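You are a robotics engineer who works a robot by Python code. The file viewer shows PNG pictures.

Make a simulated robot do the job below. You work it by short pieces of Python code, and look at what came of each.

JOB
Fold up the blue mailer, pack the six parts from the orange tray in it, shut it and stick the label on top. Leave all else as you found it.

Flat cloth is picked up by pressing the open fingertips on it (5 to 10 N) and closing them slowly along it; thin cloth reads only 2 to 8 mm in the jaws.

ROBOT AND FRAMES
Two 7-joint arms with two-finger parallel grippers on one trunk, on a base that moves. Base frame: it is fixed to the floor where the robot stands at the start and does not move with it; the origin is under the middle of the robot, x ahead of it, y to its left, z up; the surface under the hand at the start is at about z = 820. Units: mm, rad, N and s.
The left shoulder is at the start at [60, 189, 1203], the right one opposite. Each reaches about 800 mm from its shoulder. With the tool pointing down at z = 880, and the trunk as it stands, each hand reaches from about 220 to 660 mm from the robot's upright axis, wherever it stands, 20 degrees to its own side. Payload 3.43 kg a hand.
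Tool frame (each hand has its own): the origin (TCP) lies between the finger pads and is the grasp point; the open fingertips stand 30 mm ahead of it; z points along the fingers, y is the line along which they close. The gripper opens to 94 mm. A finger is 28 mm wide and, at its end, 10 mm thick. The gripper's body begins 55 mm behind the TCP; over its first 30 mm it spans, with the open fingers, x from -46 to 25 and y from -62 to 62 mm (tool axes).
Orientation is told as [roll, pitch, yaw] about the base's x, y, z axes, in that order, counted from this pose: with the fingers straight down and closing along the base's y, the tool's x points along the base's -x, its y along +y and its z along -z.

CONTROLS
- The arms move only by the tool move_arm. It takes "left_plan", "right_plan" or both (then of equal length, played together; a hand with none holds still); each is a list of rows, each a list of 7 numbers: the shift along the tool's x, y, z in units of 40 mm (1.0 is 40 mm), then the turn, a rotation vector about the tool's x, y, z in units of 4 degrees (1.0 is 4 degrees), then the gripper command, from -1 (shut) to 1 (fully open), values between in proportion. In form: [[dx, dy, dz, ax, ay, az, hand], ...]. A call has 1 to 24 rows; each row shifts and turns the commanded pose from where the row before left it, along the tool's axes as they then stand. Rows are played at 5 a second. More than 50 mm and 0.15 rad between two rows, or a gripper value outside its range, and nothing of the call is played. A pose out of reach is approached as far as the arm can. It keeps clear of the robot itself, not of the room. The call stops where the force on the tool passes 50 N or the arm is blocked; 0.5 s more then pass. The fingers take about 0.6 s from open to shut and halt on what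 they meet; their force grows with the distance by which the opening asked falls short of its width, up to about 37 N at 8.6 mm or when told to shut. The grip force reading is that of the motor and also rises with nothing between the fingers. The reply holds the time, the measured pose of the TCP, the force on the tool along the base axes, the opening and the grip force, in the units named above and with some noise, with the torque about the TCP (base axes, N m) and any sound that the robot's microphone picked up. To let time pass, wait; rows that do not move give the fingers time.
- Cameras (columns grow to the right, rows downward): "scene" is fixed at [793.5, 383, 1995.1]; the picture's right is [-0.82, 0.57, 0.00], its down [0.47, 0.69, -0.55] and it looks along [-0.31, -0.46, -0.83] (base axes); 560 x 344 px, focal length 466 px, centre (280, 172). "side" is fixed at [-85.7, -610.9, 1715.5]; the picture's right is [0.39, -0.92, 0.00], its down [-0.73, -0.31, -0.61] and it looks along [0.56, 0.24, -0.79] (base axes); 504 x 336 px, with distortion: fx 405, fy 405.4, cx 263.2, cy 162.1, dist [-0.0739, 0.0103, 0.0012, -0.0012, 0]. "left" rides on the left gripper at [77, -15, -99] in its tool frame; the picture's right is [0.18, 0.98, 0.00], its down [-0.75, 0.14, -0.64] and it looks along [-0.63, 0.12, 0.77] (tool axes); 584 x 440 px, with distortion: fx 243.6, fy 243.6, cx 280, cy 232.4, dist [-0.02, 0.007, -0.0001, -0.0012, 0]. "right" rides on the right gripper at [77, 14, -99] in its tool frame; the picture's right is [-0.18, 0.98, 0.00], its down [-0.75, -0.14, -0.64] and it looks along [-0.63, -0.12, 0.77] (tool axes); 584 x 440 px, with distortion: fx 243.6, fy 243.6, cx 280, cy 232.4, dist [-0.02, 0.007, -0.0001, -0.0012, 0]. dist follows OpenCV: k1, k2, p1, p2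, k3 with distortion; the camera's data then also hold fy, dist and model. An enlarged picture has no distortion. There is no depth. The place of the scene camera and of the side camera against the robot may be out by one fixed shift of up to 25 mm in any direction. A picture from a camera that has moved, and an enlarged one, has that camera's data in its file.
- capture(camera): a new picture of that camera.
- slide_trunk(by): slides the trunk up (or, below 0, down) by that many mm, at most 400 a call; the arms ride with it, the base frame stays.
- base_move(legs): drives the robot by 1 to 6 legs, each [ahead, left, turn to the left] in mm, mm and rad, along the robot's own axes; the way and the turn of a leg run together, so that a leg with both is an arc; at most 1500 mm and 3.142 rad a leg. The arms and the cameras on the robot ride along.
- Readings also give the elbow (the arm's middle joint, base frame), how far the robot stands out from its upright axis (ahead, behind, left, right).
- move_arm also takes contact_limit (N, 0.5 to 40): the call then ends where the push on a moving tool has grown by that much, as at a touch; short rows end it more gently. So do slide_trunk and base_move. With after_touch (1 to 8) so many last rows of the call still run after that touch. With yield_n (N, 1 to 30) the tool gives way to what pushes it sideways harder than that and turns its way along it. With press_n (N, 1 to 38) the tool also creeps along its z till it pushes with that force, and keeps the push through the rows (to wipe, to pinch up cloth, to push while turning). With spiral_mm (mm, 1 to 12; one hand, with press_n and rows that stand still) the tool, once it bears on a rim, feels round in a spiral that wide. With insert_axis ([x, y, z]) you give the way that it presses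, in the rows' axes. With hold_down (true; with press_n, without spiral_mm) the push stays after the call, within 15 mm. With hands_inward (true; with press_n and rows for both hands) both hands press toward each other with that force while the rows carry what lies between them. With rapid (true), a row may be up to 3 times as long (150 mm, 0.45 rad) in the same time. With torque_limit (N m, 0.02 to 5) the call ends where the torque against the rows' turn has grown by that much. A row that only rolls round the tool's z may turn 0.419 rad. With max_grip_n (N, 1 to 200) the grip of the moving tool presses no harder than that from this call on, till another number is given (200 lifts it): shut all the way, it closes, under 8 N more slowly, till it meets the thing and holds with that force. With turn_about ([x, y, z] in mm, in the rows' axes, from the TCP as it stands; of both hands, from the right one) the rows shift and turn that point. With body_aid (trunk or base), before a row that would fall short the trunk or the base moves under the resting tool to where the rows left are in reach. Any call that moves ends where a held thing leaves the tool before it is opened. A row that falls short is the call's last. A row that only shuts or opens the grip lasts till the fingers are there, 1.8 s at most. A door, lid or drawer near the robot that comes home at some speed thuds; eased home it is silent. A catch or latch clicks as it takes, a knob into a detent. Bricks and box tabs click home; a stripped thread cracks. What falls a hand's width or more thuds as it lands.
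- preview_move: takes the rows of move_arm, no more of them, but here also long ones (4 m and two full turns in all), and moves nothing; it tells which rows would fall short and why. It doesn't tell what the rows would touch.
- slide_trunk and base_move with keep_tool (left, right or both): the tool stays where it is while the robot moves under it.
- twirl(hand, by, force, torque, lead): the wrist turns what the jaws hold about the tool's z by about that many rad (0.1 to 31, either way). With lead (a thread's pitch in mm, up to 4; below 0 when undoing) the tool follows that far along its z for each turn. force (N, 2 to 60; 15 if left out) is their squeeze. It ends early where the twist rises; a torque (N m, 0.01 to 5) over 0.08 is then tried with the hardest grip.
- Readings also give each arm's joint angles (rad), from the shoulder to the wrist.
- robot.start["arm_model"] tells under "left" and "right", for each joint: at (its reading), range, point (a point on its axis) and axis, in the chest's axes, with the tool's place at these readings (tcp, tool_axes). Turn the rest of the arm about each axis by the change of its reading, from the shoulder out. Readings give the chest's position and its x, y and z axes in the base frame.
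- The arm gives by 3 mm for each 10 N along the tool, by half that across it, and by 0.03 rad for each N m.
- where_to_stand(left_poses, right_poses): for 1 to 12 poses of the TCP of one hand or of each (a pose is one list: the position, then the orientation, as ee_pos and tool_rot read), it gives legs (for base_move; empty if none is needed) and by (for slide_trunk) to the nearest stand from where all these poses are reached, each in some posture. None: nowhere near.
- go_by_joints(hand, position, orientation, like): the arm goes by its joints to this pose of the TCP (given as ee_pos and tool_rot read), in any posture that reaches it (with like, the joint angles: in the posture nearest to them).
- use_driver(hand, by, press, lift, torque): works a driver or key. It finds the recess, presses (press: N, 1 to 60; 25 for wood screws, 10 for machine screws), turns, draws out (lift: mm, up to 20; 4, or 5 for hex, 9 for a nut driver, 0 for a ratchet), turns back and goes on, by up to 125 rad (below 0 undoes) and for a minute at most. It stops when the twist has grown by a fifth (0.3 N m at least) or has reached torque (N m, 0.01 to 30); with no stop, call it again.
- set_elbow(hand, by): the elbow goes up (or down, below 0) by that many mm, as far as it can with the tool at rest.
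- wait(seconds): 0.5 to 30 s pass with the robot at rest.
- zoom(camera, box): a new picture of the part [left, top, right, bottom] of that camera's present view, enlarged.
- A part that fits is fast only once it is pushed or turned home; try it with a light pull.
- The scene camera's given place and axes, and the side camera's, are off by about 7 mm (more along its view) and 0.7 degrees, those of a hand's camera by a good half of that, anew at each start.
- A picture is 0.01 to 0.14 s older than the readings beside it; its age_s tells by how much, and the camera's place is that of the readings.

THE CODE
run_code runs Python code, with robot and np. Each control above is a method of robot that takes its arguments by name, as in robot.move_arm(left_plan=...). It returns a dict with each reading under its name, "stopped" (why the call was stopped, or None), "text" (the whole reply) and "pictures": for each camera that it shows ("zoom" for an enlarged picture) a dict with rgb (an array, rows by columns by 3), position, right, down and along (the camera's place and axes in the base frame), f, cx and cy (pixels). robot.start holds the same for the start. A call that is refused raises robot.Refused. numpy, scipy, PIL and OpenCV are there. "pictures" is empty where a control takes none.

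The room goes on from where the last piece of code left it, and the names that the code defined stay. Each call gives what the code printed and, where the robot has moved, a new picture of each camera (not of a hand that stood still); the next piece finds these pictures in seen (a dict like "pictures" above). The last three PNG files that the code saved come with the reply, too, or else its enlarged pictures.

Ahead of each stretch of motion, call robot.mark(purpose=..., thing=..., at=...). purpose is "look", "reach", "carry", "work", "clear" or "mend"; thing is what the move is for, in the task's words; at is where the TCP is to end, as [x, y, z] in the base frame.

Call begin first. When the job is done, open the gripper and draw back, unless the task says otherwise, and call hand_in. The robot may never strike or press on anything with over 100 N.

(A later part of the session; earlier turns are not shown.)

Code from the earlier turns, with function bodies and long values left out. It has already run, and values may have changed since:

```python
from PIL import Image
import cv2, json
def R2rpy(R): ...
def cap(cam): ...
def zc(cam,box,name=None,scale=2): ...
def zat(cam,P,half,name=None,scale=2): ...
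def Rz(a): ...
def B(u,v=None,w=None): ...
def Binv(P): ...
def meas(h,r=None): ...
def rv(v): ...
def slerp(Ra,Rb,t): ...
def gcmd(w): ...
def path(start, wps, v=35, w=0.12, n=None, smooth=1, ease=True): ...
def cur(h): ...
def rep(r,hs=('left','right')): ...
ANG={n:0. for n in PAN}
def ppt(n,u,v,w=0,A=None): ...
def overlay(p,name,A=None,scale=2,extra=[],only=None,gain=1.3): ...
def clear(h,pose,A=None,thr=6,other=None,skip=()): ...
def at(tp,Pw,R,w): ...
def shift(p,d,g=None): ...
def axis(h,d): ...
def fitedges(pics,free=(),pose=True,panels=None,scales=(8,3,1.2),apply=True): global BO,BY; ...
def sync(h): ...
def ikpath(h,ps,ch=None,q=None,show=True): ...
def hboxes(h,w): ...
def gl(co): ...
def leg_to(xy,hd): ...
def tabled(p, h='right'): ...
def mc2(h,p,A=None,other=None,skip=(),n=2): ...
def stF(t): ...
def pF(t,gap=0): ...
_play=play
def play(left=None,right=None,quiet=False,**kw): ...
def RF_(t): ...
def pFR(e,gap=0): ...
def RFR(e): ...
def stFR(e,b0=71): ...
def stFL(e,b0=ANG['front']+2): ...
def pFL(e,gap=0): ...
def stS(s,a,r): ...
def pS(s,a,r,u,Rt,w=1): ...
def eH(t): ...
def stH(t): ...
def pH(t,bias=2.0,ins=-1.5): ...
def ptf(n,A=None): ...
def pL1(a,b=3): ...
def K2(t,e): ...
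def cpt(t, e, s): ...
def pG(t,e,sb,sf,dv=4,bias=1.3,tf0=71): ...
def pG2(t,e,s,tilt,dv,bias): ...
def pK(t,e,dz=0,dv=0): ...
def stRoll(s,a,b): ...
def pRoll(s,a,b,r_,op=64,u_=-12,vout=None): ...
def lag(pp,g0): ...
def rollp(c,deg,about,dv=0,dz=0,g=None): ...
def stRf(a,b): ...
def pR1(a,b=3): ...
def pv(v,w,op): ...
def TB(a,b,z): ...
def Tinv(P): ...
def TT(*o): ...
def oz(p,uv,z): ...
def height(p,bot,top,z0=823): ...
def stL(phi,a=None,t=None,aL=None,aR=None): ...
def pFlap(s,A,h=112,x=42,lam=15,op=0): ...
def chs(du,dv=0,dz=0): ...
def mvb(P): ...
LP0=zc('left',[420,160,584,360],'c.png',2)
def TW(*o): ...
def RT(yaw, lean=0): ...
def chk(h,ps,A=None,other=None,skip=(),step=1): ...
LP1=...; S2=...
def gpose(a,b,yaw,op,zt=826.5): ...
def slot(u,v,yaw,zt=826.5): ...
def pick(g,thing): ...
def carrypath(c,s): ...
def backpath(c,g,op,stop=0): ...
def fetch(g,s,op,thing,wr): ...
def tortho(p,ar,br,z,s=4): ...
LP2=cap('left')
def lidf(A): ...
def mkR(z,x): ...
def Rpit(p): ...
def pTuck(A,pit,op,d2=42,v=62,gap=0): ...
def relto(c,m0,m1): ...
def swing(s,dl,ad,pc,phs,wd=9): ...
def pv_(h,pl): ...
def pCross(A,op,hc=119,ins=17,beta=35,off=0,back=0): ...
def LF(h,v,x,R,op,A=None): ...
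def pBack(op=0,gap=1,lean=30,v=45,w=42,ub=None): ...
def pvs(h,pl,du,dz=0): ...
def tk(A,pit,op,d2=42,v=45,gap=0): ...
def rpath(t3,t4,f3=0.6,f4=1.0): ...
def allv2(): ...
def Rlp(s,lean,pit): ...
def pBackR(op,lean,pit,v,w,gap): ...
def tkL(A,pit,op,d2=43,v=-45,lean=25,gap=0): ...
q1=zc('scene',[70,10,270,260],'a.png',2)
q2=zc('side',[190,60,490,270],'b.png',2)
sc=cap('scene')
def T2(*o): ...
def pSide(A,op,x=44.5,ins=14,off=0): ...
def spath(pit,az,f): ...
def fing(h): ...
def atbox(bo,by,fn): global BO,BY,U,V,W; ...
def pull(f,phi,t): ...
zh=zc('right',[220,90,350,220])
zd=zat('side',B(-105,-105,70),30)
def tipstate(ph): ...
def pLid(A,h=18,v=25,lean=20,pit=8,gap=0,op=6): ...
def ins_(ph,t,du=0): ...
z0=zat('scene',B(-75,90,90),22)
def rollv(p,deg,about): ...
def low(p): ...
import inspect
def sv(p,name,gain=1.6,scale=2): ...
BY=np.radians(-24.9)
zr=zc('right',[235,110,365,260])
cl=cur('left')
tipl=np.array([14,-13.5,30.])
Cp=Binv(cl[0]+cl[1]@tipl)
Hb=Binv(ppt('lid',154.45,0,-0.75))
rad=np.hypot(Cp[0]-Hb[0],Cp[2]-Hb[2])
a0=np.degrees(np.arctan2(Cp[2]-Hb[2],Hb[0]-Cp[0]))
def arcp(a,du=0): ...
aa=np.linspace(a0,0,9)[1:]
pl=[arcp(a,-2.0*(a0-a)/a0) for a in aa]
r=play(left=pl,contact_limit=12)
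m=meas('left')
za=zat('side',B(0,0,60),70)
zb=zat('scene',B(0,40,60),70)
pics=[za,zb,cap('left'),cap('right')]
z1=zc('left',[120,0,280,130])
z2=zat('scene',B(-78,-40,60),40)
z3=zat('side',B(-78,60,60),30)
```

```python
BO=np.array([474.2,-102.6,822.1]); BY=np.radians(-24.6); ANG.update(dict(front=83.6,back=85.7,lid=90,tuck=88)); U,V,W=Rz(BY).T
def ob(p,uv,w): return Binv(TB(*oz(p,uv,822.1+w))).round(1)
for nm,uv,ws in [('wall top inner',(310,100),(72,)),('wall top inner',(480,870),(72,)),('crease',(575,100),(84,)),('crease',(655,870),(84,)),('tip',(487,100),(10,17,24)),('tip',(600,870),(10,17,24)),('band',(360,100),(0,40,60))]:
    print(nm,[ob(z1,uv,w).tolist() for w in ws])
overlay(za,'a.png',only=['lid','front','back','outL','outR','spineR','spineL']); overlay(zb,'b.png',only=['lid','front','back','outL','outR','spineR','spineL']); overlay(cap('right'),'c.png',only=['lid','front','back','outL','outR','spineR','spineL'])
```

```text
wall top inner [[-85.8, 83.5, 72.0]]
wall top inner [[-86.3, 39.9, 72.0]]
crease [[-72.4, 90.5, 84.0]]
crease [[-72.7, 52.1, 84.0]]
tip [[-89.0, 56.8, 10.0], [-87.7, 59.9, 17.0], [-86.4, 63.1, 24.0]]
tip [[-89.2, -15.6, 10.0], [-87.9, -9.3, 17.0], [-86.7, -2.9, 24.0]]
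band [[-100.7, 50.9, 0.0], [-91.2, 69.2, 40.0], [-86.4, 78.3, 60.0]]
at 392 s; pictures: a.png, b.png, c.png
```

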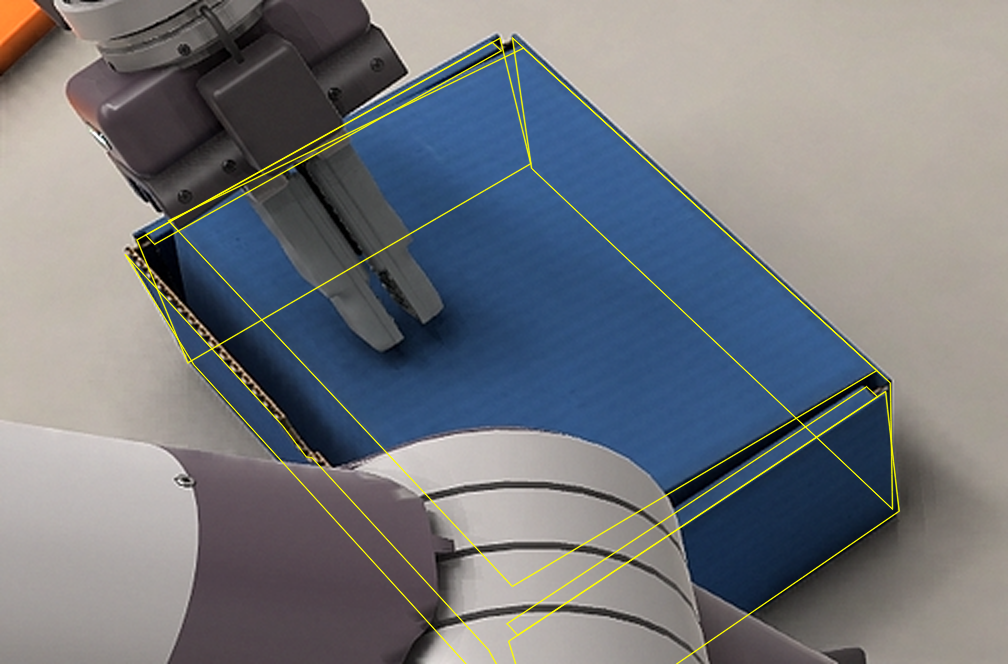

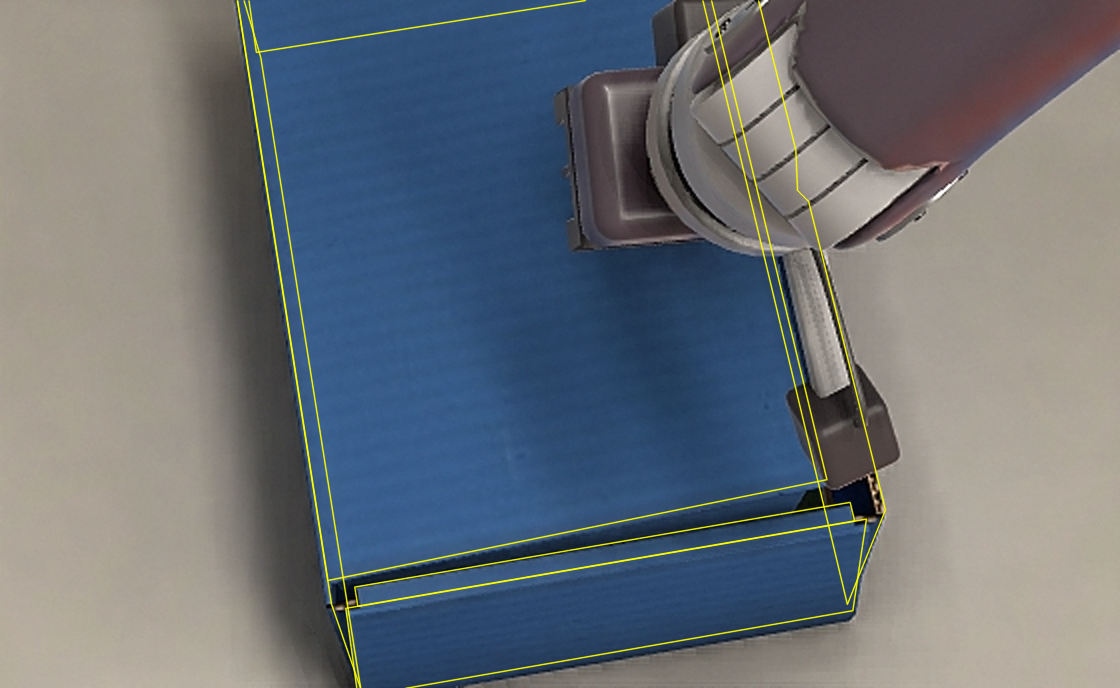

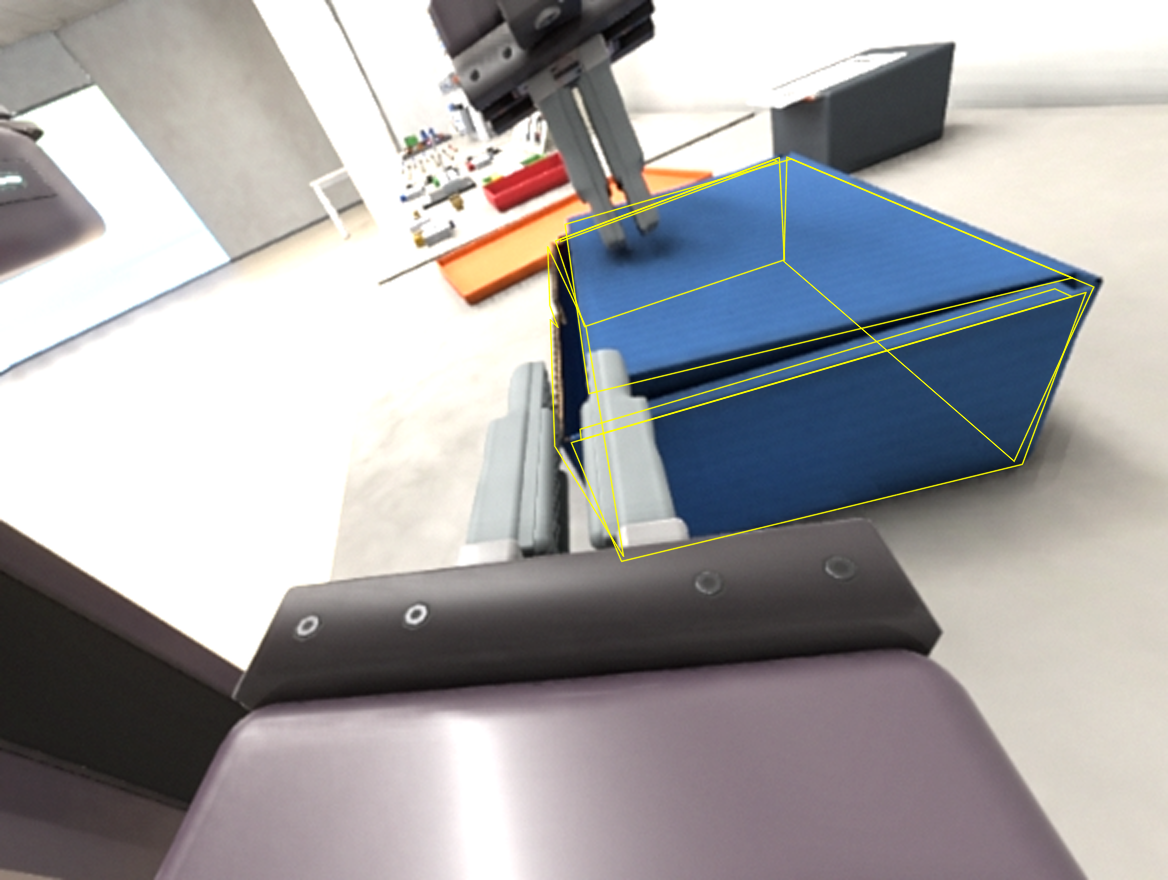

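```python
import os,glob
print(os.getcwd()); print(sorted(glob.glob('*.png'),key=os.path.getmtime)[-40:])
pk=[k for k,v in globals().items() if isinstance(v,dict) and 'rgb' in v]
print(pk)
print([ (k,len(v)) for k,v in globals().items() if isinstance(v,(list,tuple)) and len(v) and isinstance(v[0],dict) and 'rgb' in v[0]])
print(list(globals().keys())[-260:])
```

```text
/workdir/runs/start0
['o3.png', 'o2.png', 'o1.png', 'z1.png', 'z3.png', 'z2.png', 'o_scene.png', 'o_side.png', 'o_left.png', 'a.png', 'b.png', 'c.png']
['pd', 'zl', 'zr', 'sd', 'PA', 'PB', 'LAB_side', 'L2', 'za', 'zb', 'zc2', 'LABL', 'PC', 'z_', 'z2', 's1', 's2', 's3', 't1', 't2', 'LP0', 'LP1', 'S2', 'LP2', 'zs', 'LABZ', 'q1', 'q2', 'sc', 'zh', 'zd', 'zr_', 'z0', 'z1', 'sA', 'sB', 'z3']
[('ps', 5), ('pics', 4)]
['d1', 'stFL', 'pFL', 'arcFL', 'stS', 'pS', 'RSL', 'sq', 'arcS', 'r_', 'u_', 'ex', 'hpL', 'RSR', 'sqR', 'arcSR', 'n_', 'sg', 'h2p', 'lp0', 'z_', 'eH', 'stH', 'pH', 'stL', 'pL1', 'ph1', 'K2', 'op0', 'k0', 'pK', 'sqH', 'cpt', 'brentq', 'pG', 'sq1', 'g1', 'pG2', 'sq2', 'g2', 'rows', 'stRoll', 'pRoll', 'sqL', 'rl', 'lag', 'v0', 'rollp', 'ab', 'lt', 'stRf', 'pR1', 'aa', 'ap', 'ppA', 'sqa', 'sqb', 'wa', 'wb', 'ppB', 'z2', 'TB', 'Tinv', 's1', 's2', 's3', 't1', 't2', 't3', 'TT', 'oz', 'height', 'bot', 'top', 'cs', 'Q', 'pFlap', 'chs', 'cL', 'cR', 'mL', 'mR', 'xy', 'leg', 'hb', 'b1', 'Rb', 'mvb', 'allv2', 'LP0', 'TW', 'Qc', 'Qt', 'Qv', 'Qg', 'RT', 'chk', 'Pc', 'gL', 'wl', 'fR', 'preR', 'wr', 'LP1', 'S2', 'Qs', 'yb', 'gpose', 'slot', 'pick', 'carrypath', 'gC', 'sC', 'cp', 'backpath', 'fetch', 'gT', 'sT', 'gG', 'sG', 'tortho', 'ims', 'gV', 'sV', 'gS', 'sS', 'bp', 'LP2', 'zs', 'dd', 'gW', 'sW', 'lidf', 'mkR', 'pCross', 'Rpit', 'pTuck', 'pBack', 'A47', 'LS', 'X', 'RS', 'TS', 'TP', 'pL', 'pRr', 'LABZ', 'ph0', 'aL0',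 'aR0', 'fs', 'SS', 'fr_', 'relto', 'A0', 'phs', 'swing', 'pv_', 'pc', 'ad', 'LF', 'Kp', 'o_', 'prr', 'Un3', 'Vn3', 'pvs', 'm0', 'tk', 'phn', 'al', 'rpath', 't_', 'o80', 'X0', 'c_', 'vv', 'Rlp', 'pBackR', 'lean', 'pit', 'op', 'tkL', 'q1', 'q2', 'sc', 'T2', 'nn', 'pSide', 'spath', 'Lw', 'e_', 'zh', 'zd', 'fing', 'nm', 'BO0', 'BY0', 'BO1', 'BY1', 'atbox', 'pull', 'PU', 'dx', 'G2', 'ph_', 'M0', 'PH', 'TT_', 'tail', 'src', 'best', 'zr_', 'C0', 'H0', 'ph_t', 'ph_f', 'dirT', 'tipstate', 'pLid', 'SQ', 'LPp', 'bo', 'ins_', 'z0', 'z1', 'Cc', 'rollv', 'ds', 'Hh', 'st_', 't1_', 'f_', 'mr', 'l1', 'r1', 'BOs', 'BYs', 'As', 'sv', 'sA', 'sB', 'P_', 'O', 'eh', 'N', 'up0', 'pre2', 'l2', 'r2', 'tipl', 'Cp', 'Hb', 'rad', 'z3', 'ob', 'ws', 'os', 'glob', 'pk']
at 392 s; pictures: none, as the robot has not moved
```

```python
def tile(ps,name,gain=1.4,W_=760):
    ims=[cv2.resize(np.clip(np.array(p['rgb'])*gain,0,255).astype(np.uint8),(W_,int(W_*0.68)),interpolation=cv2.INTER_CUBIC) for p in ps]
    while len(ims)%2: ims.append(np.zeros_like(ims[0]))
    Image.fromarray(np.vstack([np.hstack(ims[i:i+2]) for i in range(0,len(ims),2)])).save(name)
tile([LP0,LP1,LP2,S2],'a.png',1.2); tile([q1,q2,sc,zh,zd,z0],'b.png',1.6)
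zcard=zc('side',[310,70,500,265]); sv(zcard,'c.png',1.1,3)
```

```text
at 392 s; pictures: a.png, b.png, c.png
```

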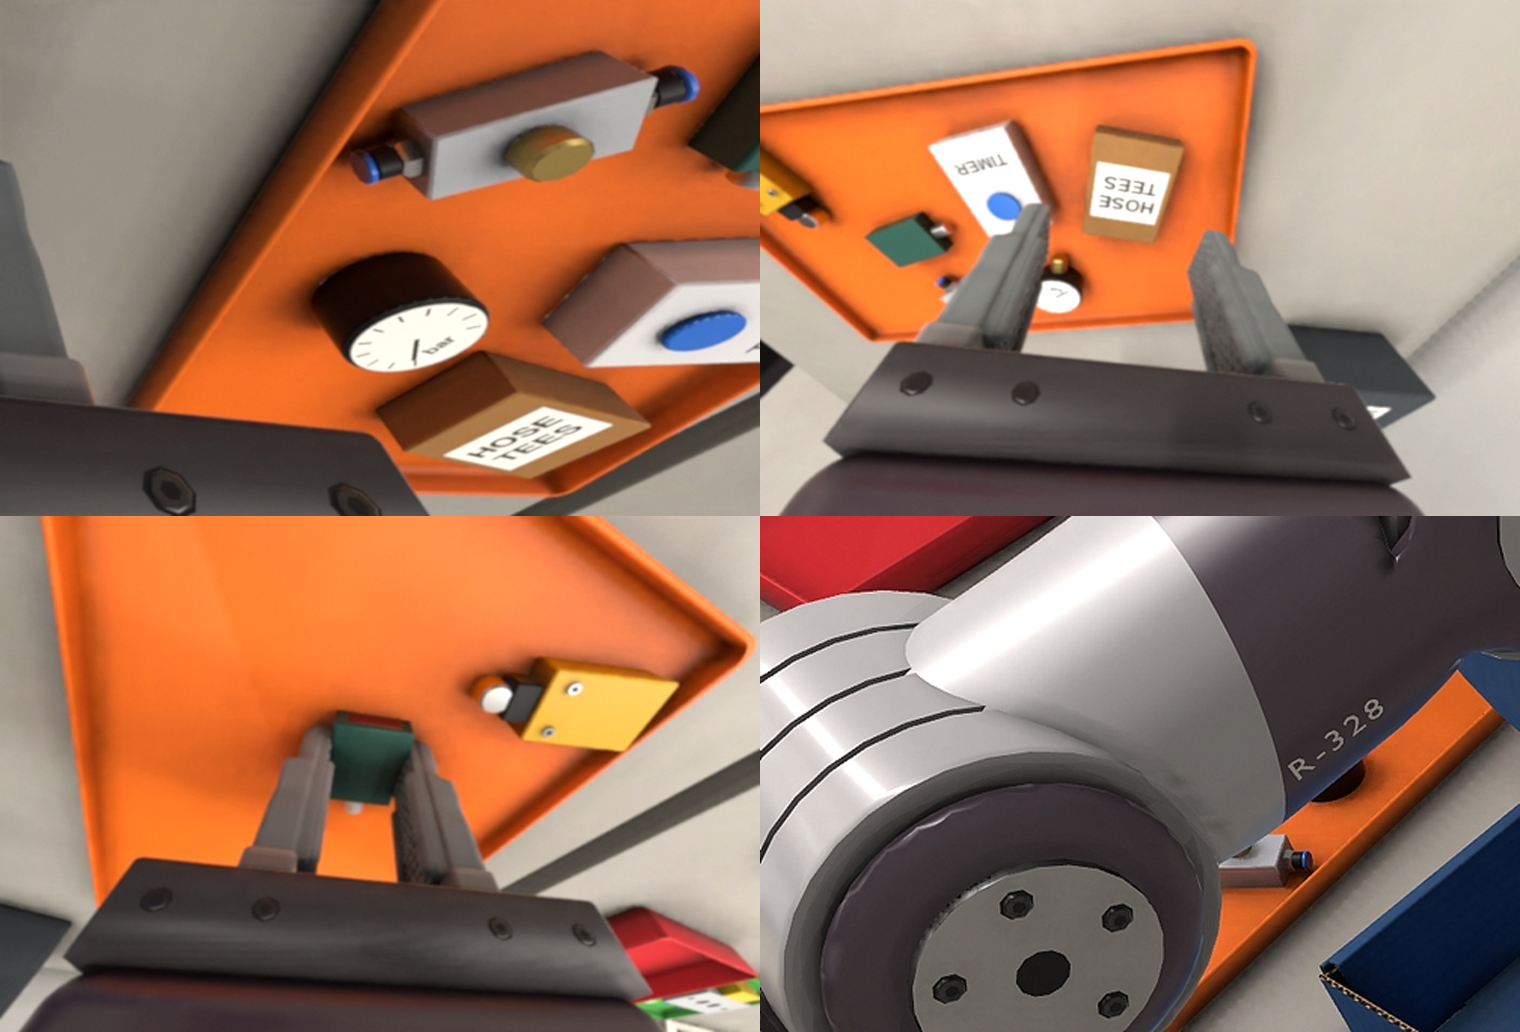

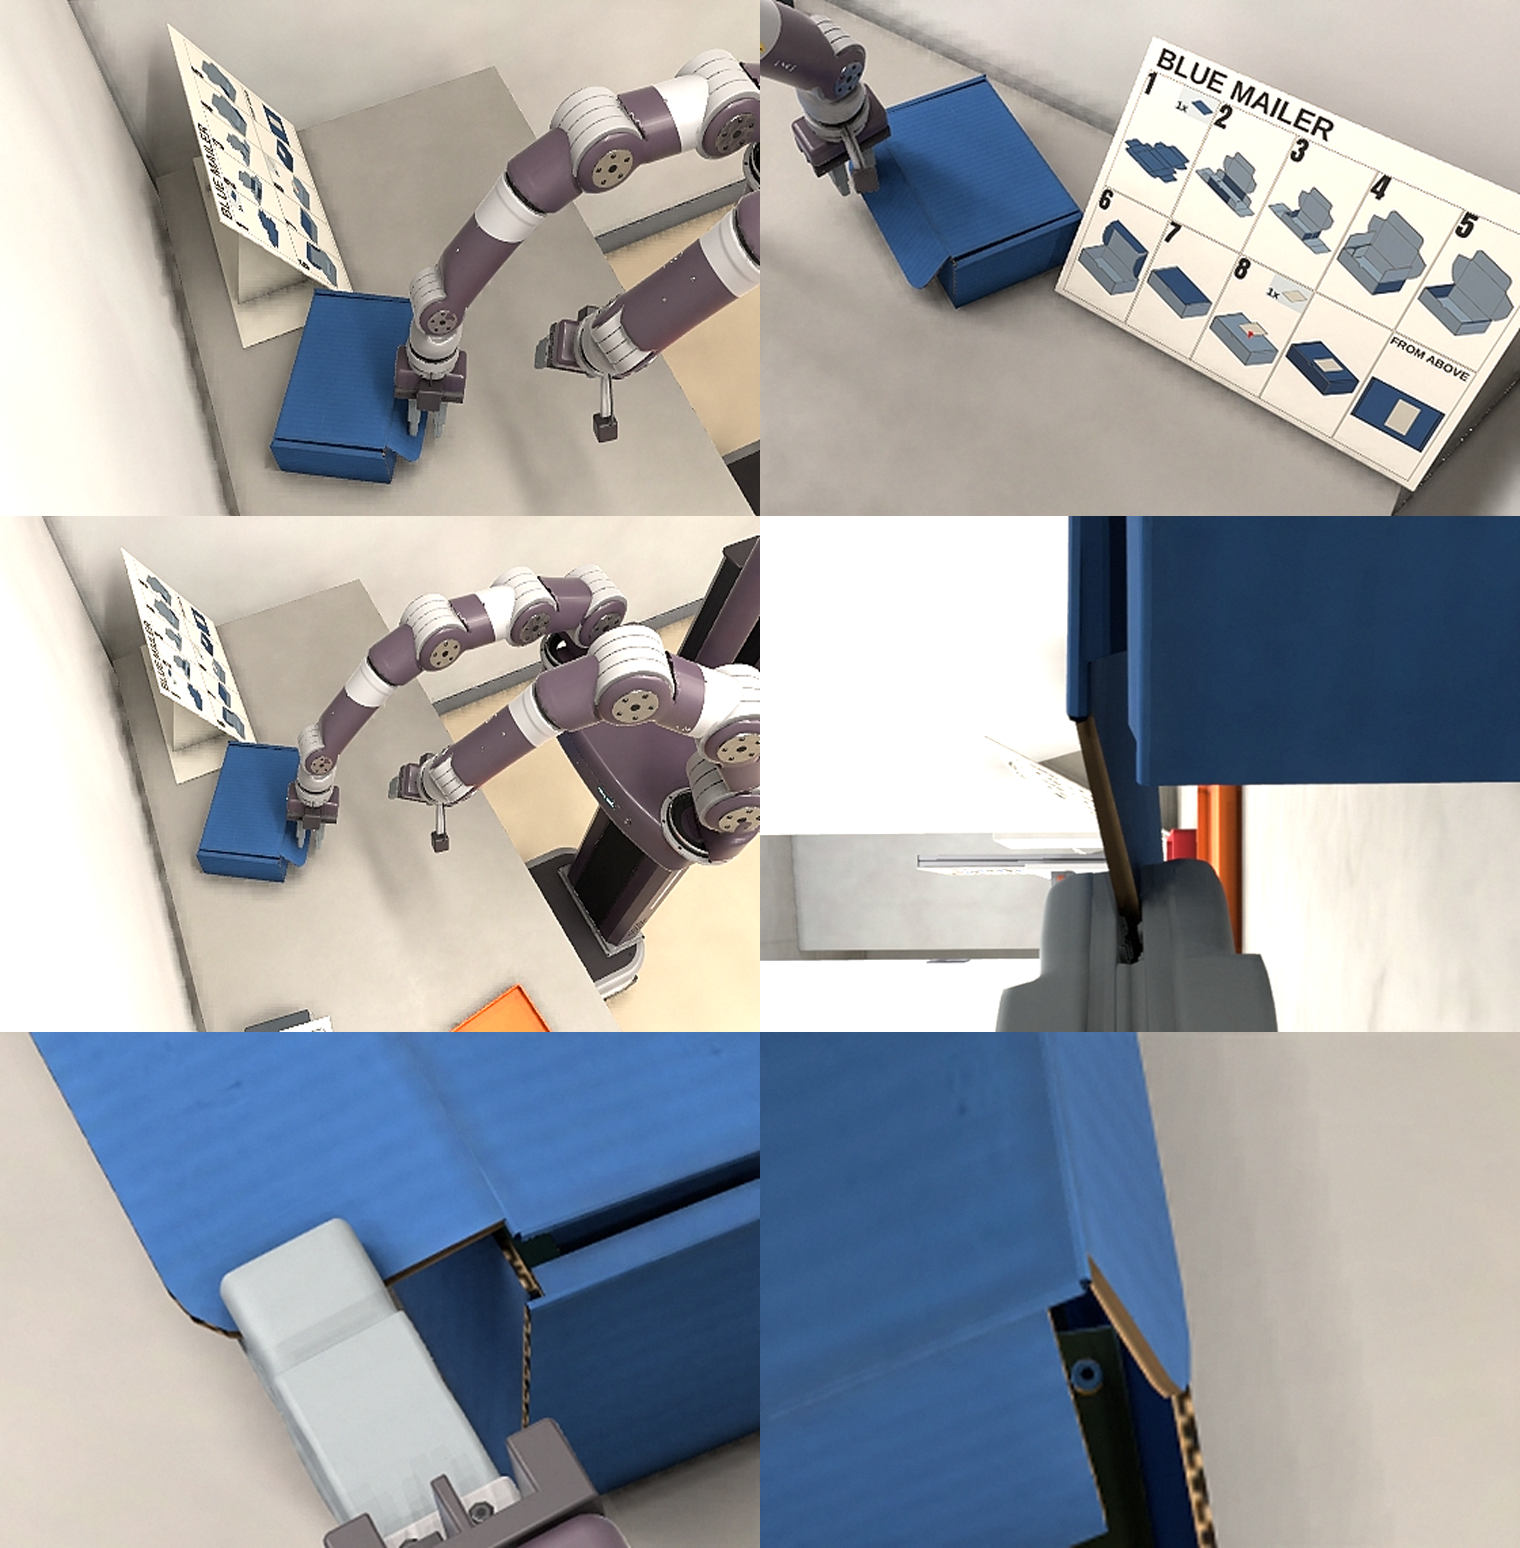

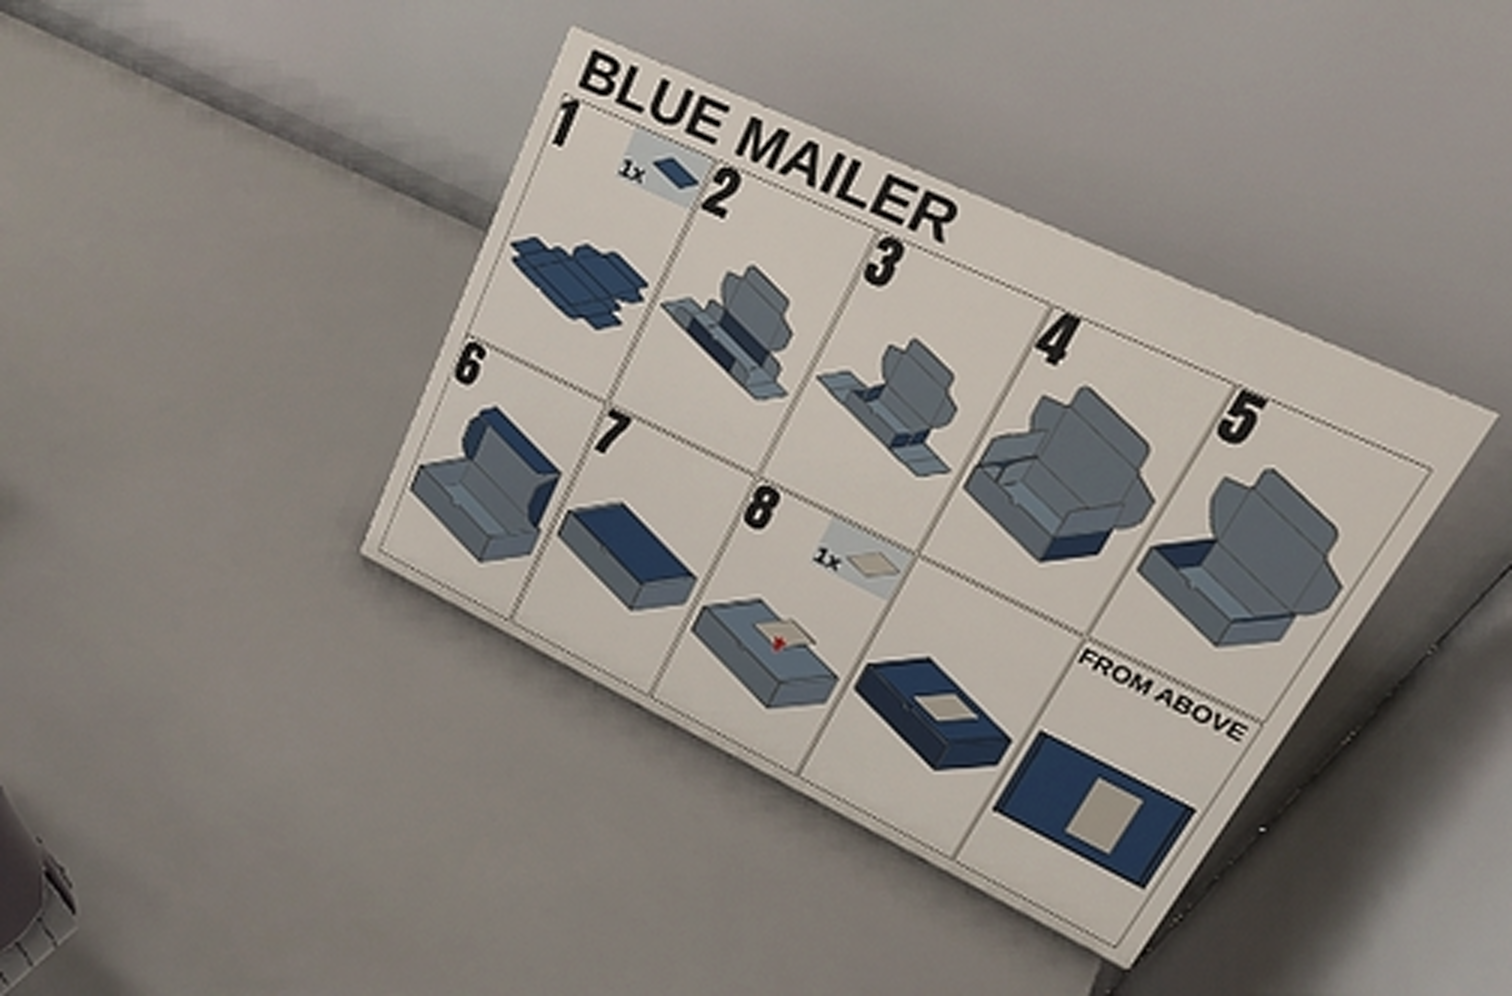

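```python
sync('left'); cl=cur('left'); m0=meas('left')[0]
pl=[shift(cl,-2*W),shift(cl,-3.5*W),shift(cl,-3.5*W-2*U),shift(cl,-3.5*W-4*U),shift(cl,-3.5*W-6*U),shift(cl,-3.5*W-8*U),shift(cl,-3.5*W-8*U)]
robot.mark(purpose='work',thing='blue mailer: draw the lid forward so the tuck flap meets the front wall',at=[float(a) for a in pl[-1][0]])
r=play(left=pl,press_n=18,insert_axis=axis('left',[0,0,-1])); rep(r)
m=meas('left'); print(Binv(m[0]+m[1]@tipl), (m[0]-m0)@Rz(BY))
za=zat('side',B(0,0,60),70); zb=zat('scene',B(0,40,60),70)
ON=['lid','front','back','outL','outR','spineR','spineL']
overlay(za,'a.png',only=ON); overlay(zb,'b.png',only=ON); overlay(cap('right'),'c.png',only=ON)
```

```text
t 394.0 stopped: None {"left joints allow a turn about the tool's z of": [4.189, -2.269], 'stops so far': '3, the hardest at 70 N'}
  left P [442.7 -66.7 939.4] cmd-P [-4.05  0.58 -1.63] dR 1.0 F [7.2, -3.3, 18.4] T [-0.09, -0.16, 0.02] w 5.5 0.0 q [-0.37  0.66  0.59  1.35 -2.21 -0.51  0.86]
t 394.0 stopped: None {"left joints allow a turn about the tool's z of": [4.189, -2.269], 'stops so far': '3, the hardest at 70 N'}
  left P [442.7 -66.7 939.4] cmd-P [0. 0. 0.] dR 0.0 F [7.2, -3.3, 18.4] T [-0.09, -0.16, 0.02] w 5.5 0.0 q [-0.37  0.66  0.59  1.35 -2.21 -0.51  0.86]
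  right P [ 336.4 -216.4  917.7] cmd-P [ 1.64 -2.53 -0.78] dR 0.4 F [0.2, 0.8, -0.1] T [-0.01, 0.02, -0.01] w 11.8 0.1 q [ 0.68  1.13  0.78  1.03 -2.   -1.65 -2.81]
[-51.68  19.96  82.48] [-4.78  1.55 -1.3 ]
at 394 s; pictures: scene, left, side, a.png, b.png, c.png
```

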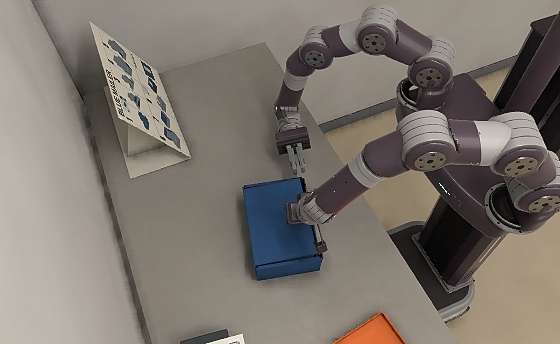

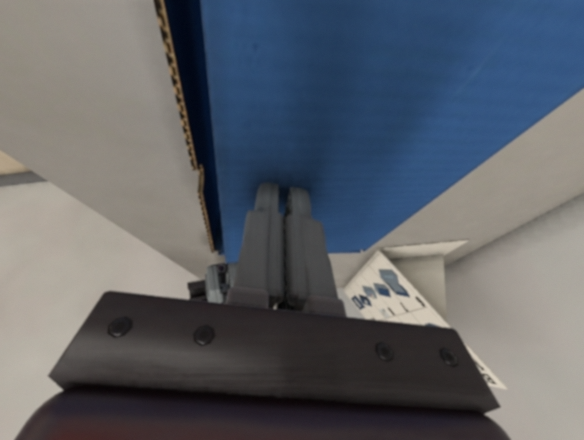

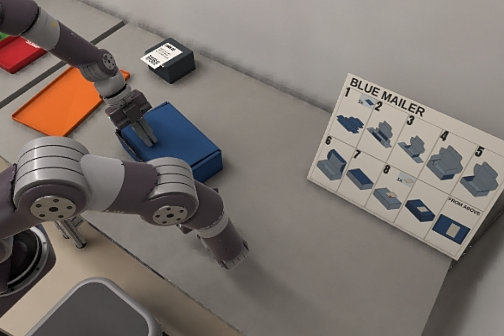

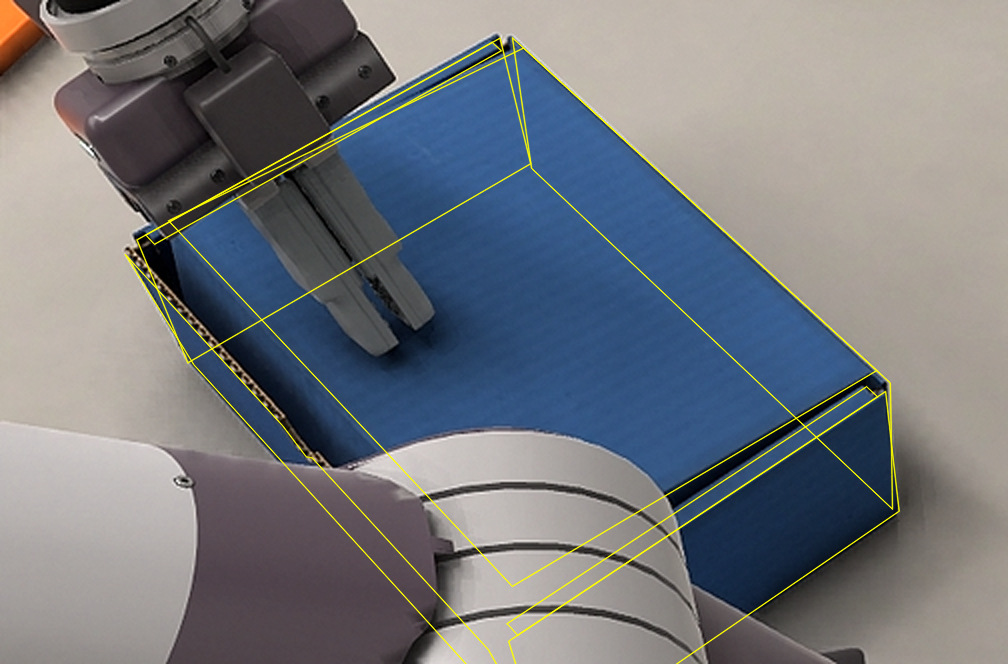

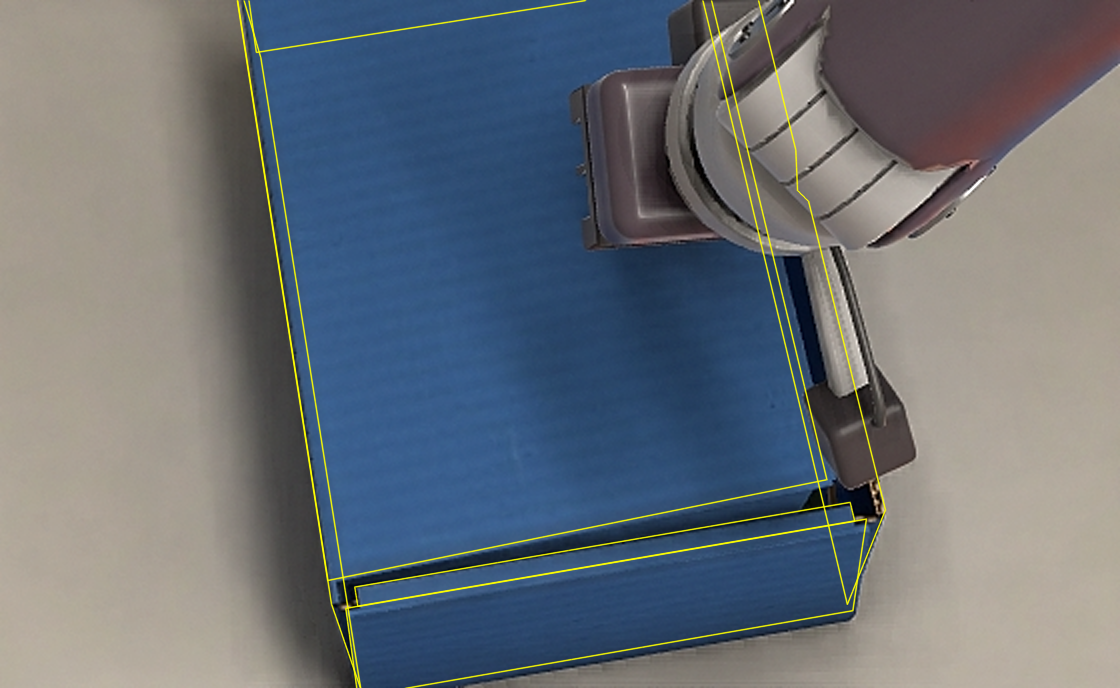

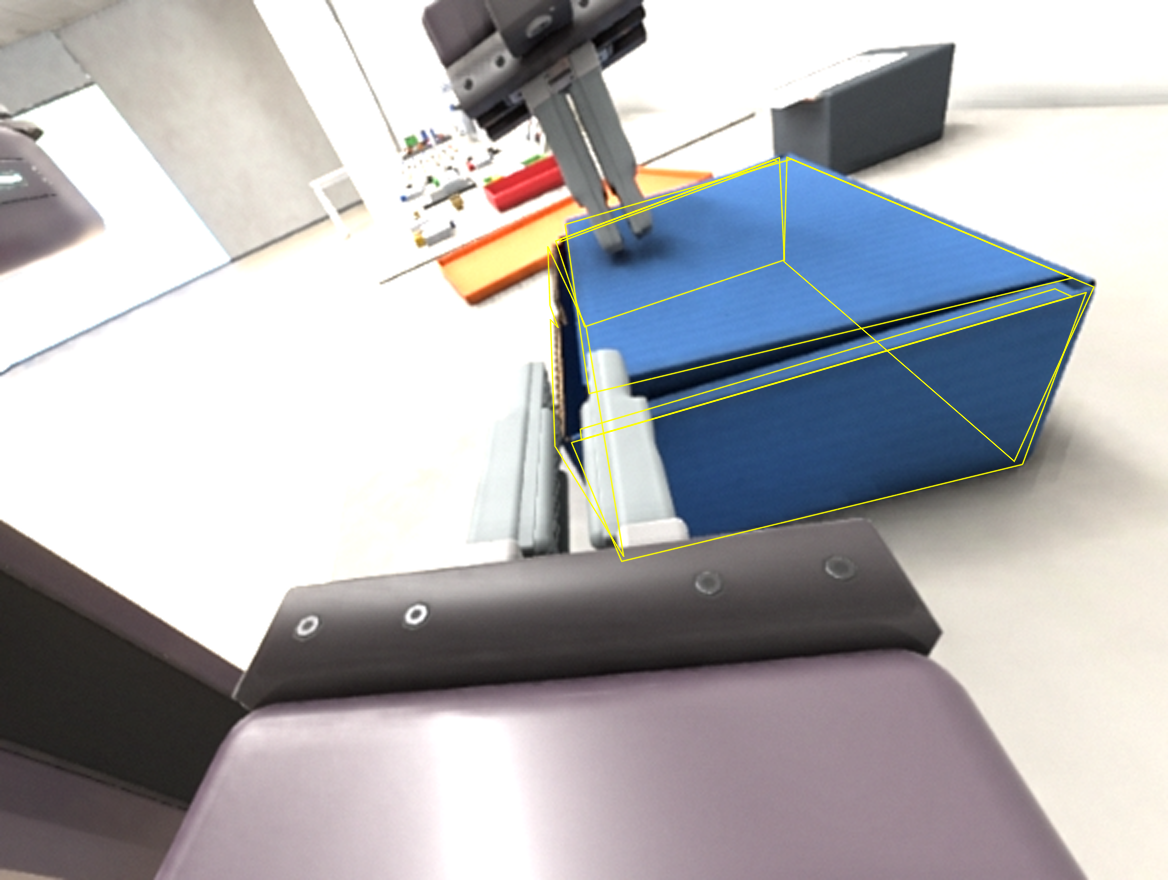

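```python
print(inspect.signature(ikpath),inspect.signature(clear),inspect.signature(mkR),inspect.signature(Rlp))
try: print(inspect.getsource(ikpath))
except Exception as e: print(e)
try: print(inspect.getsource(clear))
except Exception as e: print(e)
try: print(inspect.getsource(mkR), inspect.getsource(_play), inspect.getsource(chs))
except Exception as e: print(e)
def R2rpy_(R): return R2rpy(R) if 'R2rpy' in globals() else None
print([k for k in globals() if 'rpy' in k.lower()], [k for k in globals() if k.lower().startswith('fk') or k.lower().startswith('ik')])
```

```text
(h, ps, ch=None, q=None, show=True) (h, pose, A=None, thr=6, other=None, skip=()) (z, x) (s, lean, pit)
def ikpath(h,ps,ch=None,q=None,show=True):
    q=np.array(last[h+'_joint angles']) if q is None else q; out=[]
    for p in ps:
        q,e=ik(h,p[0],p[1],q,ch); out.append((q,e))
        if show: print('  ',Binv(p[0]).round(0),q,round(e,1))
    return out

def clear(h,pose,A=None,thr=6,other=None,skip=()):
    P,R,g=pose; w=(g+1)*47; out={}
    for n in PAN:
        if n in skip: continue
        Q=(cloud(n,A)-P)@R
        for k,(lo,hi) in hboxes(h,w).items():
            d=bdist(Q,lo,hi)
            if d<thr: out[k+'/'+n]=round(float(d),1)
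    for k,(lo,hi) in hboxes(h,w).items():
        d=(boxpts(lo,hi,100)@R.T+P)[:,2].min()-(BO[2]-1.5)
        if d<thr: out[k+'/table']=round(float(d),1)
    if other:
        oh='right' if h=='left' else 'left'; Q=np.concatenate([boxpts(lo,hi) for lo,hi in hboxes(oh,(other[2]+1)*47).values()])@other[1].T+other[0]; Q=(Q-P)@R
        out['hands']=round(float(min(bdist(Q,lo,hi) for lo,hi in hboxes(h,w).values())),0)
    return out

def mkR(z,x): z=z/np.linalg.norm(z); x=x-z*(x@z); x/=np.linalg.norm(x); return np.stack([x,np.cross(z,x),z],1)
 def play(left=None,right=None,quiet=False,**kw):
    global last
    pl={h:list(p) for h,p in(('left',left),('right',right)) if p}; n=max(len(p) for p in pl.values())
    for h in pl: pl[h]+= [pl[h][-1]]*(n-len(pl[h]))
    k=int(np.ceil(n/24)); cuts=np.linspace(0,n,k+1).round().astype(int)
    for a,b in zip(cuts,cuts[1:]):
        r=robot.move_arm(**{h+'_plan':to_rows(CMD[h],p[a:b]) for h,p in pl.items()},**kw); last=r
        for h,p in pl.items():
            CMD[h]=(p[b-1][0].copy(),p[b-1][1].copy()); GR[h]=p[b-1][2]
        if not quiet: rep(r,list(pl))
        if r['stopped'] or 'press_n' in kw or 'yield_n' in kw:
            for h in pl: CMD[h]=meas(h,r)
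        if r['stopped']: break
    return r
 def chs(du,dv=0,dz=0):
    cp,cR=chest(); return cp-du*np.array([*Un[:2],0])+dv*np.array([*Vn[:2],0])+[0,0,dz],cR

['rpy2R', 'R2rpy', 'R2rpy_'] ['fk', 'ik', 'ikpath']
at 394 s; pictures: none, as the robot has not moved
```

```python
print(hboxes('left',0))
def Rlab(yaw,pit):
    d=np.array([np.cos(np.radians(yaw)),np.sin(np.radians(yaw)),0]); l=np.array([-d[1],d[0],0])
    return mkR(d*np.cos(np.radians(pit))-np.array([0,0,1.])*np.sin(np.radians(pit)),l)
def p6(p): return [float(a) for a in p[0]]+[float(a) for a in R2rpy(p[1])]
Rl=Rlab(-19.2,3); gLab=(np.array(TB(473.5,265.4,894.5))-13*Rl[:,2],Rl,gcmd(20))
print(gLab[0])
for du in (0,40,70):
    Rp=Rlab(np.degrees(BY),18); pP=(B(-68+du,-15,108),Rp,-1)
    w=robot.where_to_stand(left_poses=[p6(gLab),p6(shift(gLab,-70*Rl[:,2]+[0,0,20])),p6(pP)]); print(du,w['text'][:300])
    for q0 in ([-0.2,1.0,0.2,0.9,0.5,-0.8,-1.5],[-0.2,1.0,0.2,0.9,-2.6,0.8,1.5],[-0.2,1.0,0.2,0.9,2.6,0.8,-1.5],[-0.2,1.0,0.2,0.9,-0.5,-0.8,1.5]):
        o=ikpath('left',[gLab,pP],q=np.array(q0),show=False); print('   ',[(np.round(q,2).tolist(),round(e,1)) for q,e in o])
```

```text
{'f+': ((-14, 0.0, 5), (14, 10.0, 30)), 'f-': ((-14, -10.0, 5), (14, -0.0, 30)), 'F+': ((-14, 0.0, -53), (14, 15.0, 5)), 'F-': ((-14, -15.0, -53), (14, -0.0, 5)), 'body': ((-25, -48, -78), (25, 48, -53)), 'bump': ((-47, -24, -118), (-25, 24, -56)), 'body2': ((-28, -50, -108), (28, 50, -78)), 'wrist': ((-33, -33, -165), (33, 33, -108)), 'j6': ((-38, -38, -245), (38, 38, -165)), 'cam': ((68, -33, -124), (102, 5, -88)), 'brk': ((35, -20, -140), (90, 0, -108))}
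[713.92 129.81 895.18]
0 legs: []
by: -100.0
    [([0.07, 1.41, 0.43, 0.92, -0.21, -1.15, -1.49], np.float64(0.0)), ([-0.89, 0.88, 0.66, 1.67, 0.65, -1.31, -1.53], np.float64(0.0))]
    [([-0.09, 1.28, 1.1, 0.06, -2.83, 0.8, 1.36], np.float64(54.6)), ([-0.87, 0.33, 1.63, 0.85, -2.37, 0.93, 1.32], np.float64(15.5))]
    [([0.07, 1.34, 0.63, 0.73, -0.22, -1.09, -1.48], np.float64(0.0)), ([-0.89, 0.76, 0.88, 1.51, 0.66, -1.26, -1.56], np.float64(0.0))]
    [([0.07, 1.37, 0.55, 0.82, -0.22, -1.12, -1.48], np.float64(0.0)), ([-0.89, 0.81, 0.78, 1.58, 0.66, -1.29, -1.55], np.float64(0.0))]
40 legs: []
by: -100.0
    [([0.07, 1.41, 0.43, 0.92, -0.21, -1.15, -1.49], np.float64(0.0)), ([-0.81, 0.92, 0.61, 1.58, 0.6, -1.23, -1.59], np.float64(0.0))]
    [([-0.09, 1.28, 1.1, 0.06, -2.83, 0.8, 1.36], np.float64(54.6)), ([-0.81, 0.46, 1.63, 0.64, -2.42, 0.93, 1.29], np.float64(0.3))]
    [([0.07, 1.34, 0.63, 0.73, -0.22, -1.09, -1.48], np.float64(0.0)), ([-0.81, 0.81, 0.83, 1.41, 0.61, -1.18, -1.63], np.float64(0.0))]
    [([0.07, 1.37, 0.55, 0.82, -0.22, -1.12, -1.48], np.float64(0.0)), ([-0.81, 0.86, 0.73, 1.48, 0.6, -1.2, -1.61], np.float64(0.0))]
70 legs: []
by: -100.0
    [([0.07, 1.41, 0.43, 0.92, -0.21, -1.15, -1.49], np.float64(0.0)), ([-0.77, 0.96, 0.57, 1.5, 0.57, -1.16, -1.63], np.float64(0.0))]
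    [([-0.09, 1.28, 1.1, 0.06, -2.83, 0.8, 1.36], np.float64(54.6)), ([-0.77, 0.56, 1.52, 0.61, -2.45, 0.88, 1.27], np.float64(0.0))]
    [([0.07, 1.34, 0.63, 0.73, -0.22, -1.09, -1.48], np.float64(0.0)), ([-0.77, 0.85, 0.79, 1.33, 0.58, -1.11, -1.67], np.float64(0.0))]
    [([0.07, 1.37, 0.55, 0.82, -0.22, -1.12, -1.48], np.float64(0.0)), ([-0.77, 0.9, 0.69, 1.41, 0.57, -1.13, -1.65], np.float64(0.0))]
at 394 s; pictures: scene, side
```

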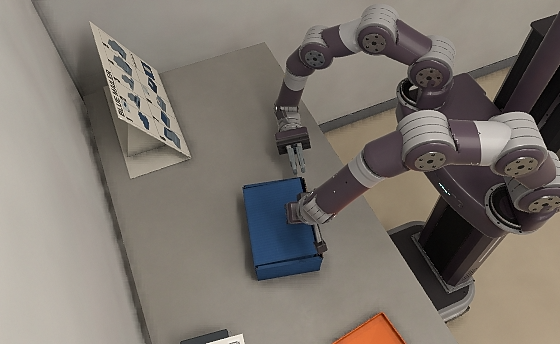

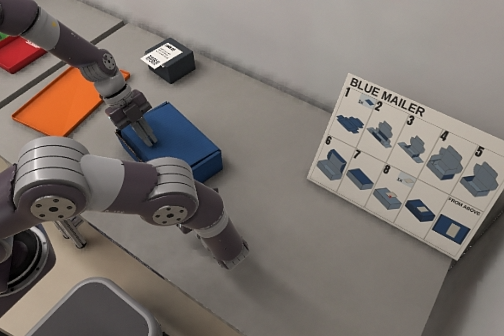

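```python
sync('left'); sync('right'); cl=cur('left'); cr=cur('right')
ANG.update(dict(front=83.6,back=85.7,lid=89.5,tuck=88))
def Rside(s,lean,pit):
    # s=+1 left wall; tool points down and inward, camera outside; pit tilts the fingers toward +u
    z=np.array([0,-s*np.sin(np.radians(lean)),-np.cos(np.radians(lean))]); x=np.array([0,s*np.cos(np.radians(lean)),-np.sin(np.radians(lean))])
    return rv(-V*np.radians(pit))@Rz(BY)@mkR(z,x)
print((Rz(BY).T@cl[1]).round(2)); print((Rz(BY).T@Rside(1,28,14)).round(2)); print((Rz(BY).T@cr[1]).round(2))
def RsideR(pitch,roll):
    z=np.array([0,np.cos(np.radians(pitch)),-np.sin(np.radians(pitch))]); x=np.array([0,np.sin(np.radians(pitch)),np.cos(np.radians(pitch))])
    return rv(-V*np.radians(roll))@Rz(BY)@mkR(z,x)
print((Rz(BY).T@RsideR(30,10)).round(2))
PIV=B(81.5,0,-1)
def tiltp(p,deg,du=0): q=rollv(p,-deg,PIV); return shift(q,du*U)
for leanL,pitL in [(28,14),(35,14),(35,24),(40,5)]:
    sL=at((-14,0,30),B(-63,125.5,38),Rside(1,leanL,pitL),6)
    o=ikpath('left',[shift(sL,25*V+60*W),sL]+[tiltp(sL,d) for d in (10,20,29)]+[shift(sL,35*U)],show=False); print(leanL,pitL,[(np.round(q[4:],2).tolist(),round(e)) for q,e in o])
for pr,ro in [(30,10),(30,0),(30,-10)]:
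    sR=at((14,0,30),B(-63,-125.5,38),RsideR(pr,ro),6)
    o=ikpath('right',[shift(sR,-25*V+20*W),sR]+[tiltp(sR,d) for d in (10,20,29)]+[shift(sR,35*U)],show=False); print(pr,ro,[(np.round(q[4:],2).tolist(),round(e)) for q,e in o])
```

```text
[[ 0.07  0.99  0.14]
 [ 0.91 -0.   -0.41]
 [-0.41  0.16 -0.9 ]]
[[ 0.11  0.97  0.21]
 [ 0.88 -0.   -0.47]
 [-0.46  0.24 -0.86]]
[[ 0.15  0.99  0.02]
 [ 0.01 -0.03  1.  ]
 [ 0.99 -0.15 -0.01]]
[[-0.15  0.98  0.09]
 [ 0.5  -0.    0.87]
 [ 0.85  0.17 -0.49]]
28 14 [([-2.13, -0.64, 0.36], 0), ([-1.97, -0.58, 0.24], 0), ([-2.34, -0.72, 0.7], 0), ([-2.56, -0.96, 1.03], 0), ([-2.67, -1.23, 1.24], 0), ([-2.15, -0.64, 0.48], 0)]
35 14 [([-2.1, -0.78, 0.3], 0), ([-1.97, -0.72, 0.19], 0), ([-2.26, -0.83, 0.6], 0), ([-2.46, -1.04, 0.92], 0), ([-2.56, -1.28, 1.16], 0), ([-2.09, -0.77, 0.38], 0)]
35 24 [([-1.87, -0.75, -0.02], 0), ([-1.72, -0.71, -0.14], 0), ([-2.03, -0.74, 0.29], 0), ([-2.31, -0.88, 0.68], 0), ([-2.47, -1.08, 0.97], 0), ([-1.86, -0.73, 0.07], 0)]
40 5 [([-2.25, -0.95, 0.52], 0), ([-2.16, -0.88, 0.45], 0), ([-2.36, -1.03, 0.78], 0), ([-2.48, -1.25, 1.06], 0), ([-2.54, -1.51, 1.29], 0), ([-2.23, -0.94, 0.59], 0)]
30 10 [([-2.08, -1.21, -2.97], 0), ([-2.02, -1.19, -2.97], 0), ([-2.11, -1.24, -2.72], 0), ([-2.19, -1.32, -2.46], 0), ([-2.24, -1.42, -2.24], 0), ([-2.03, -1.22, -2.87], 0)]
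30 0 [([-2.13, -1.19, -2.85], 0), ([-2.06, -1.15, -2.88], 0), ([-2.15, -1.22, -2.62], 0), ([-2.23, -1.32, -2.36], 0), ([-2.28, -1.44, -2.13], 0), ([-2.07, -1.2, -2.77], 0)]
30 -10 [([-2.21, -1.24, -2.63], 0), ([-2.15, -1.2, -2.65], 0), ([-2.23, -1.29, -2.41], 0), ([-2.28, -1.41, -2.16], 0), ([-2.31, -1.54, -1.94], 0), ([-2.16, -1.26, -2.55], 0)]
at 394 s; pictures: none, as the robot has not moved
```

```python
sL=at((-14,0,30),B(-62,125.0,38),Rside(1,30,14),6.5); sR=at((14,0,30),B(-62,-125.0,38),RsideR(30,-5),6.5)
wl=[shift(cl,20*W+6*V+1*U,gcmd(6.5)),(shift(sL,16*V+72*W)[0],slerp(cl[1],sL[1],0.8),gcmd(6.5)),shift(sL,24*V+35*W),shift(sL,16*V),shift(sL,7*V)]
pl=path(cl,wl,v=28,w=0.1)
wr=[(cr[0]-14*V-10*W+6*U,slerp(cr[1],sR[1],0.3),gcmd(9)),shift(sR,-18*V+6*W),shift(sR,-7*V)]
pr=path(cr,wr,n=len(pl))
print(len(pl)); print(pv_('left',pl)[:200]); print(pv_('right',pr)[:200])
print([mc2('left',p,n=1) for p in pl]); print([mc2('right',p,n=2) for p in pr])
TL_=[tiltp(sL,d) for d in np.linspace(3,29,9)]; TR_=[tiltp(sR,d) for d in np.linspace(3,29,9)]
print(pv_('left',[pl[-1],sL]+TL_)[:200]); print(pv_('right',[pr[-1],sR]+TR_)[:200])
```

```text
10
every row is in reach
every row is in reach
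['f-/lid 11', 'f-/lid 16', 'f-/lid 16', 'f-/lid 14', 'f-/lid 15', 'f-/lid 22', 'f-/outL 24', 'f+/outL 21', 'f+/outL 16', 'f+/outL 7']
['f+/outR 11 f+/spineR 11', 'f-/outR 16 f-/spineR 16', 'f+/outR 20 f-/outR 20', 'f+/outR 20 f+/spineR 20', 'f+/outR 18 f+/spineR 18', 'f-/outR 18 f-/spineR 18', 'f-/outR 18 f+/outR 18', 'f-/outR 17 f+/outR 17', 'f-/outR 14 f+/outR 14', 'f+/outR 7 f-/outR 7']
every row is in reach
every row is in reach
at 394 s; pictures: scene, side
```

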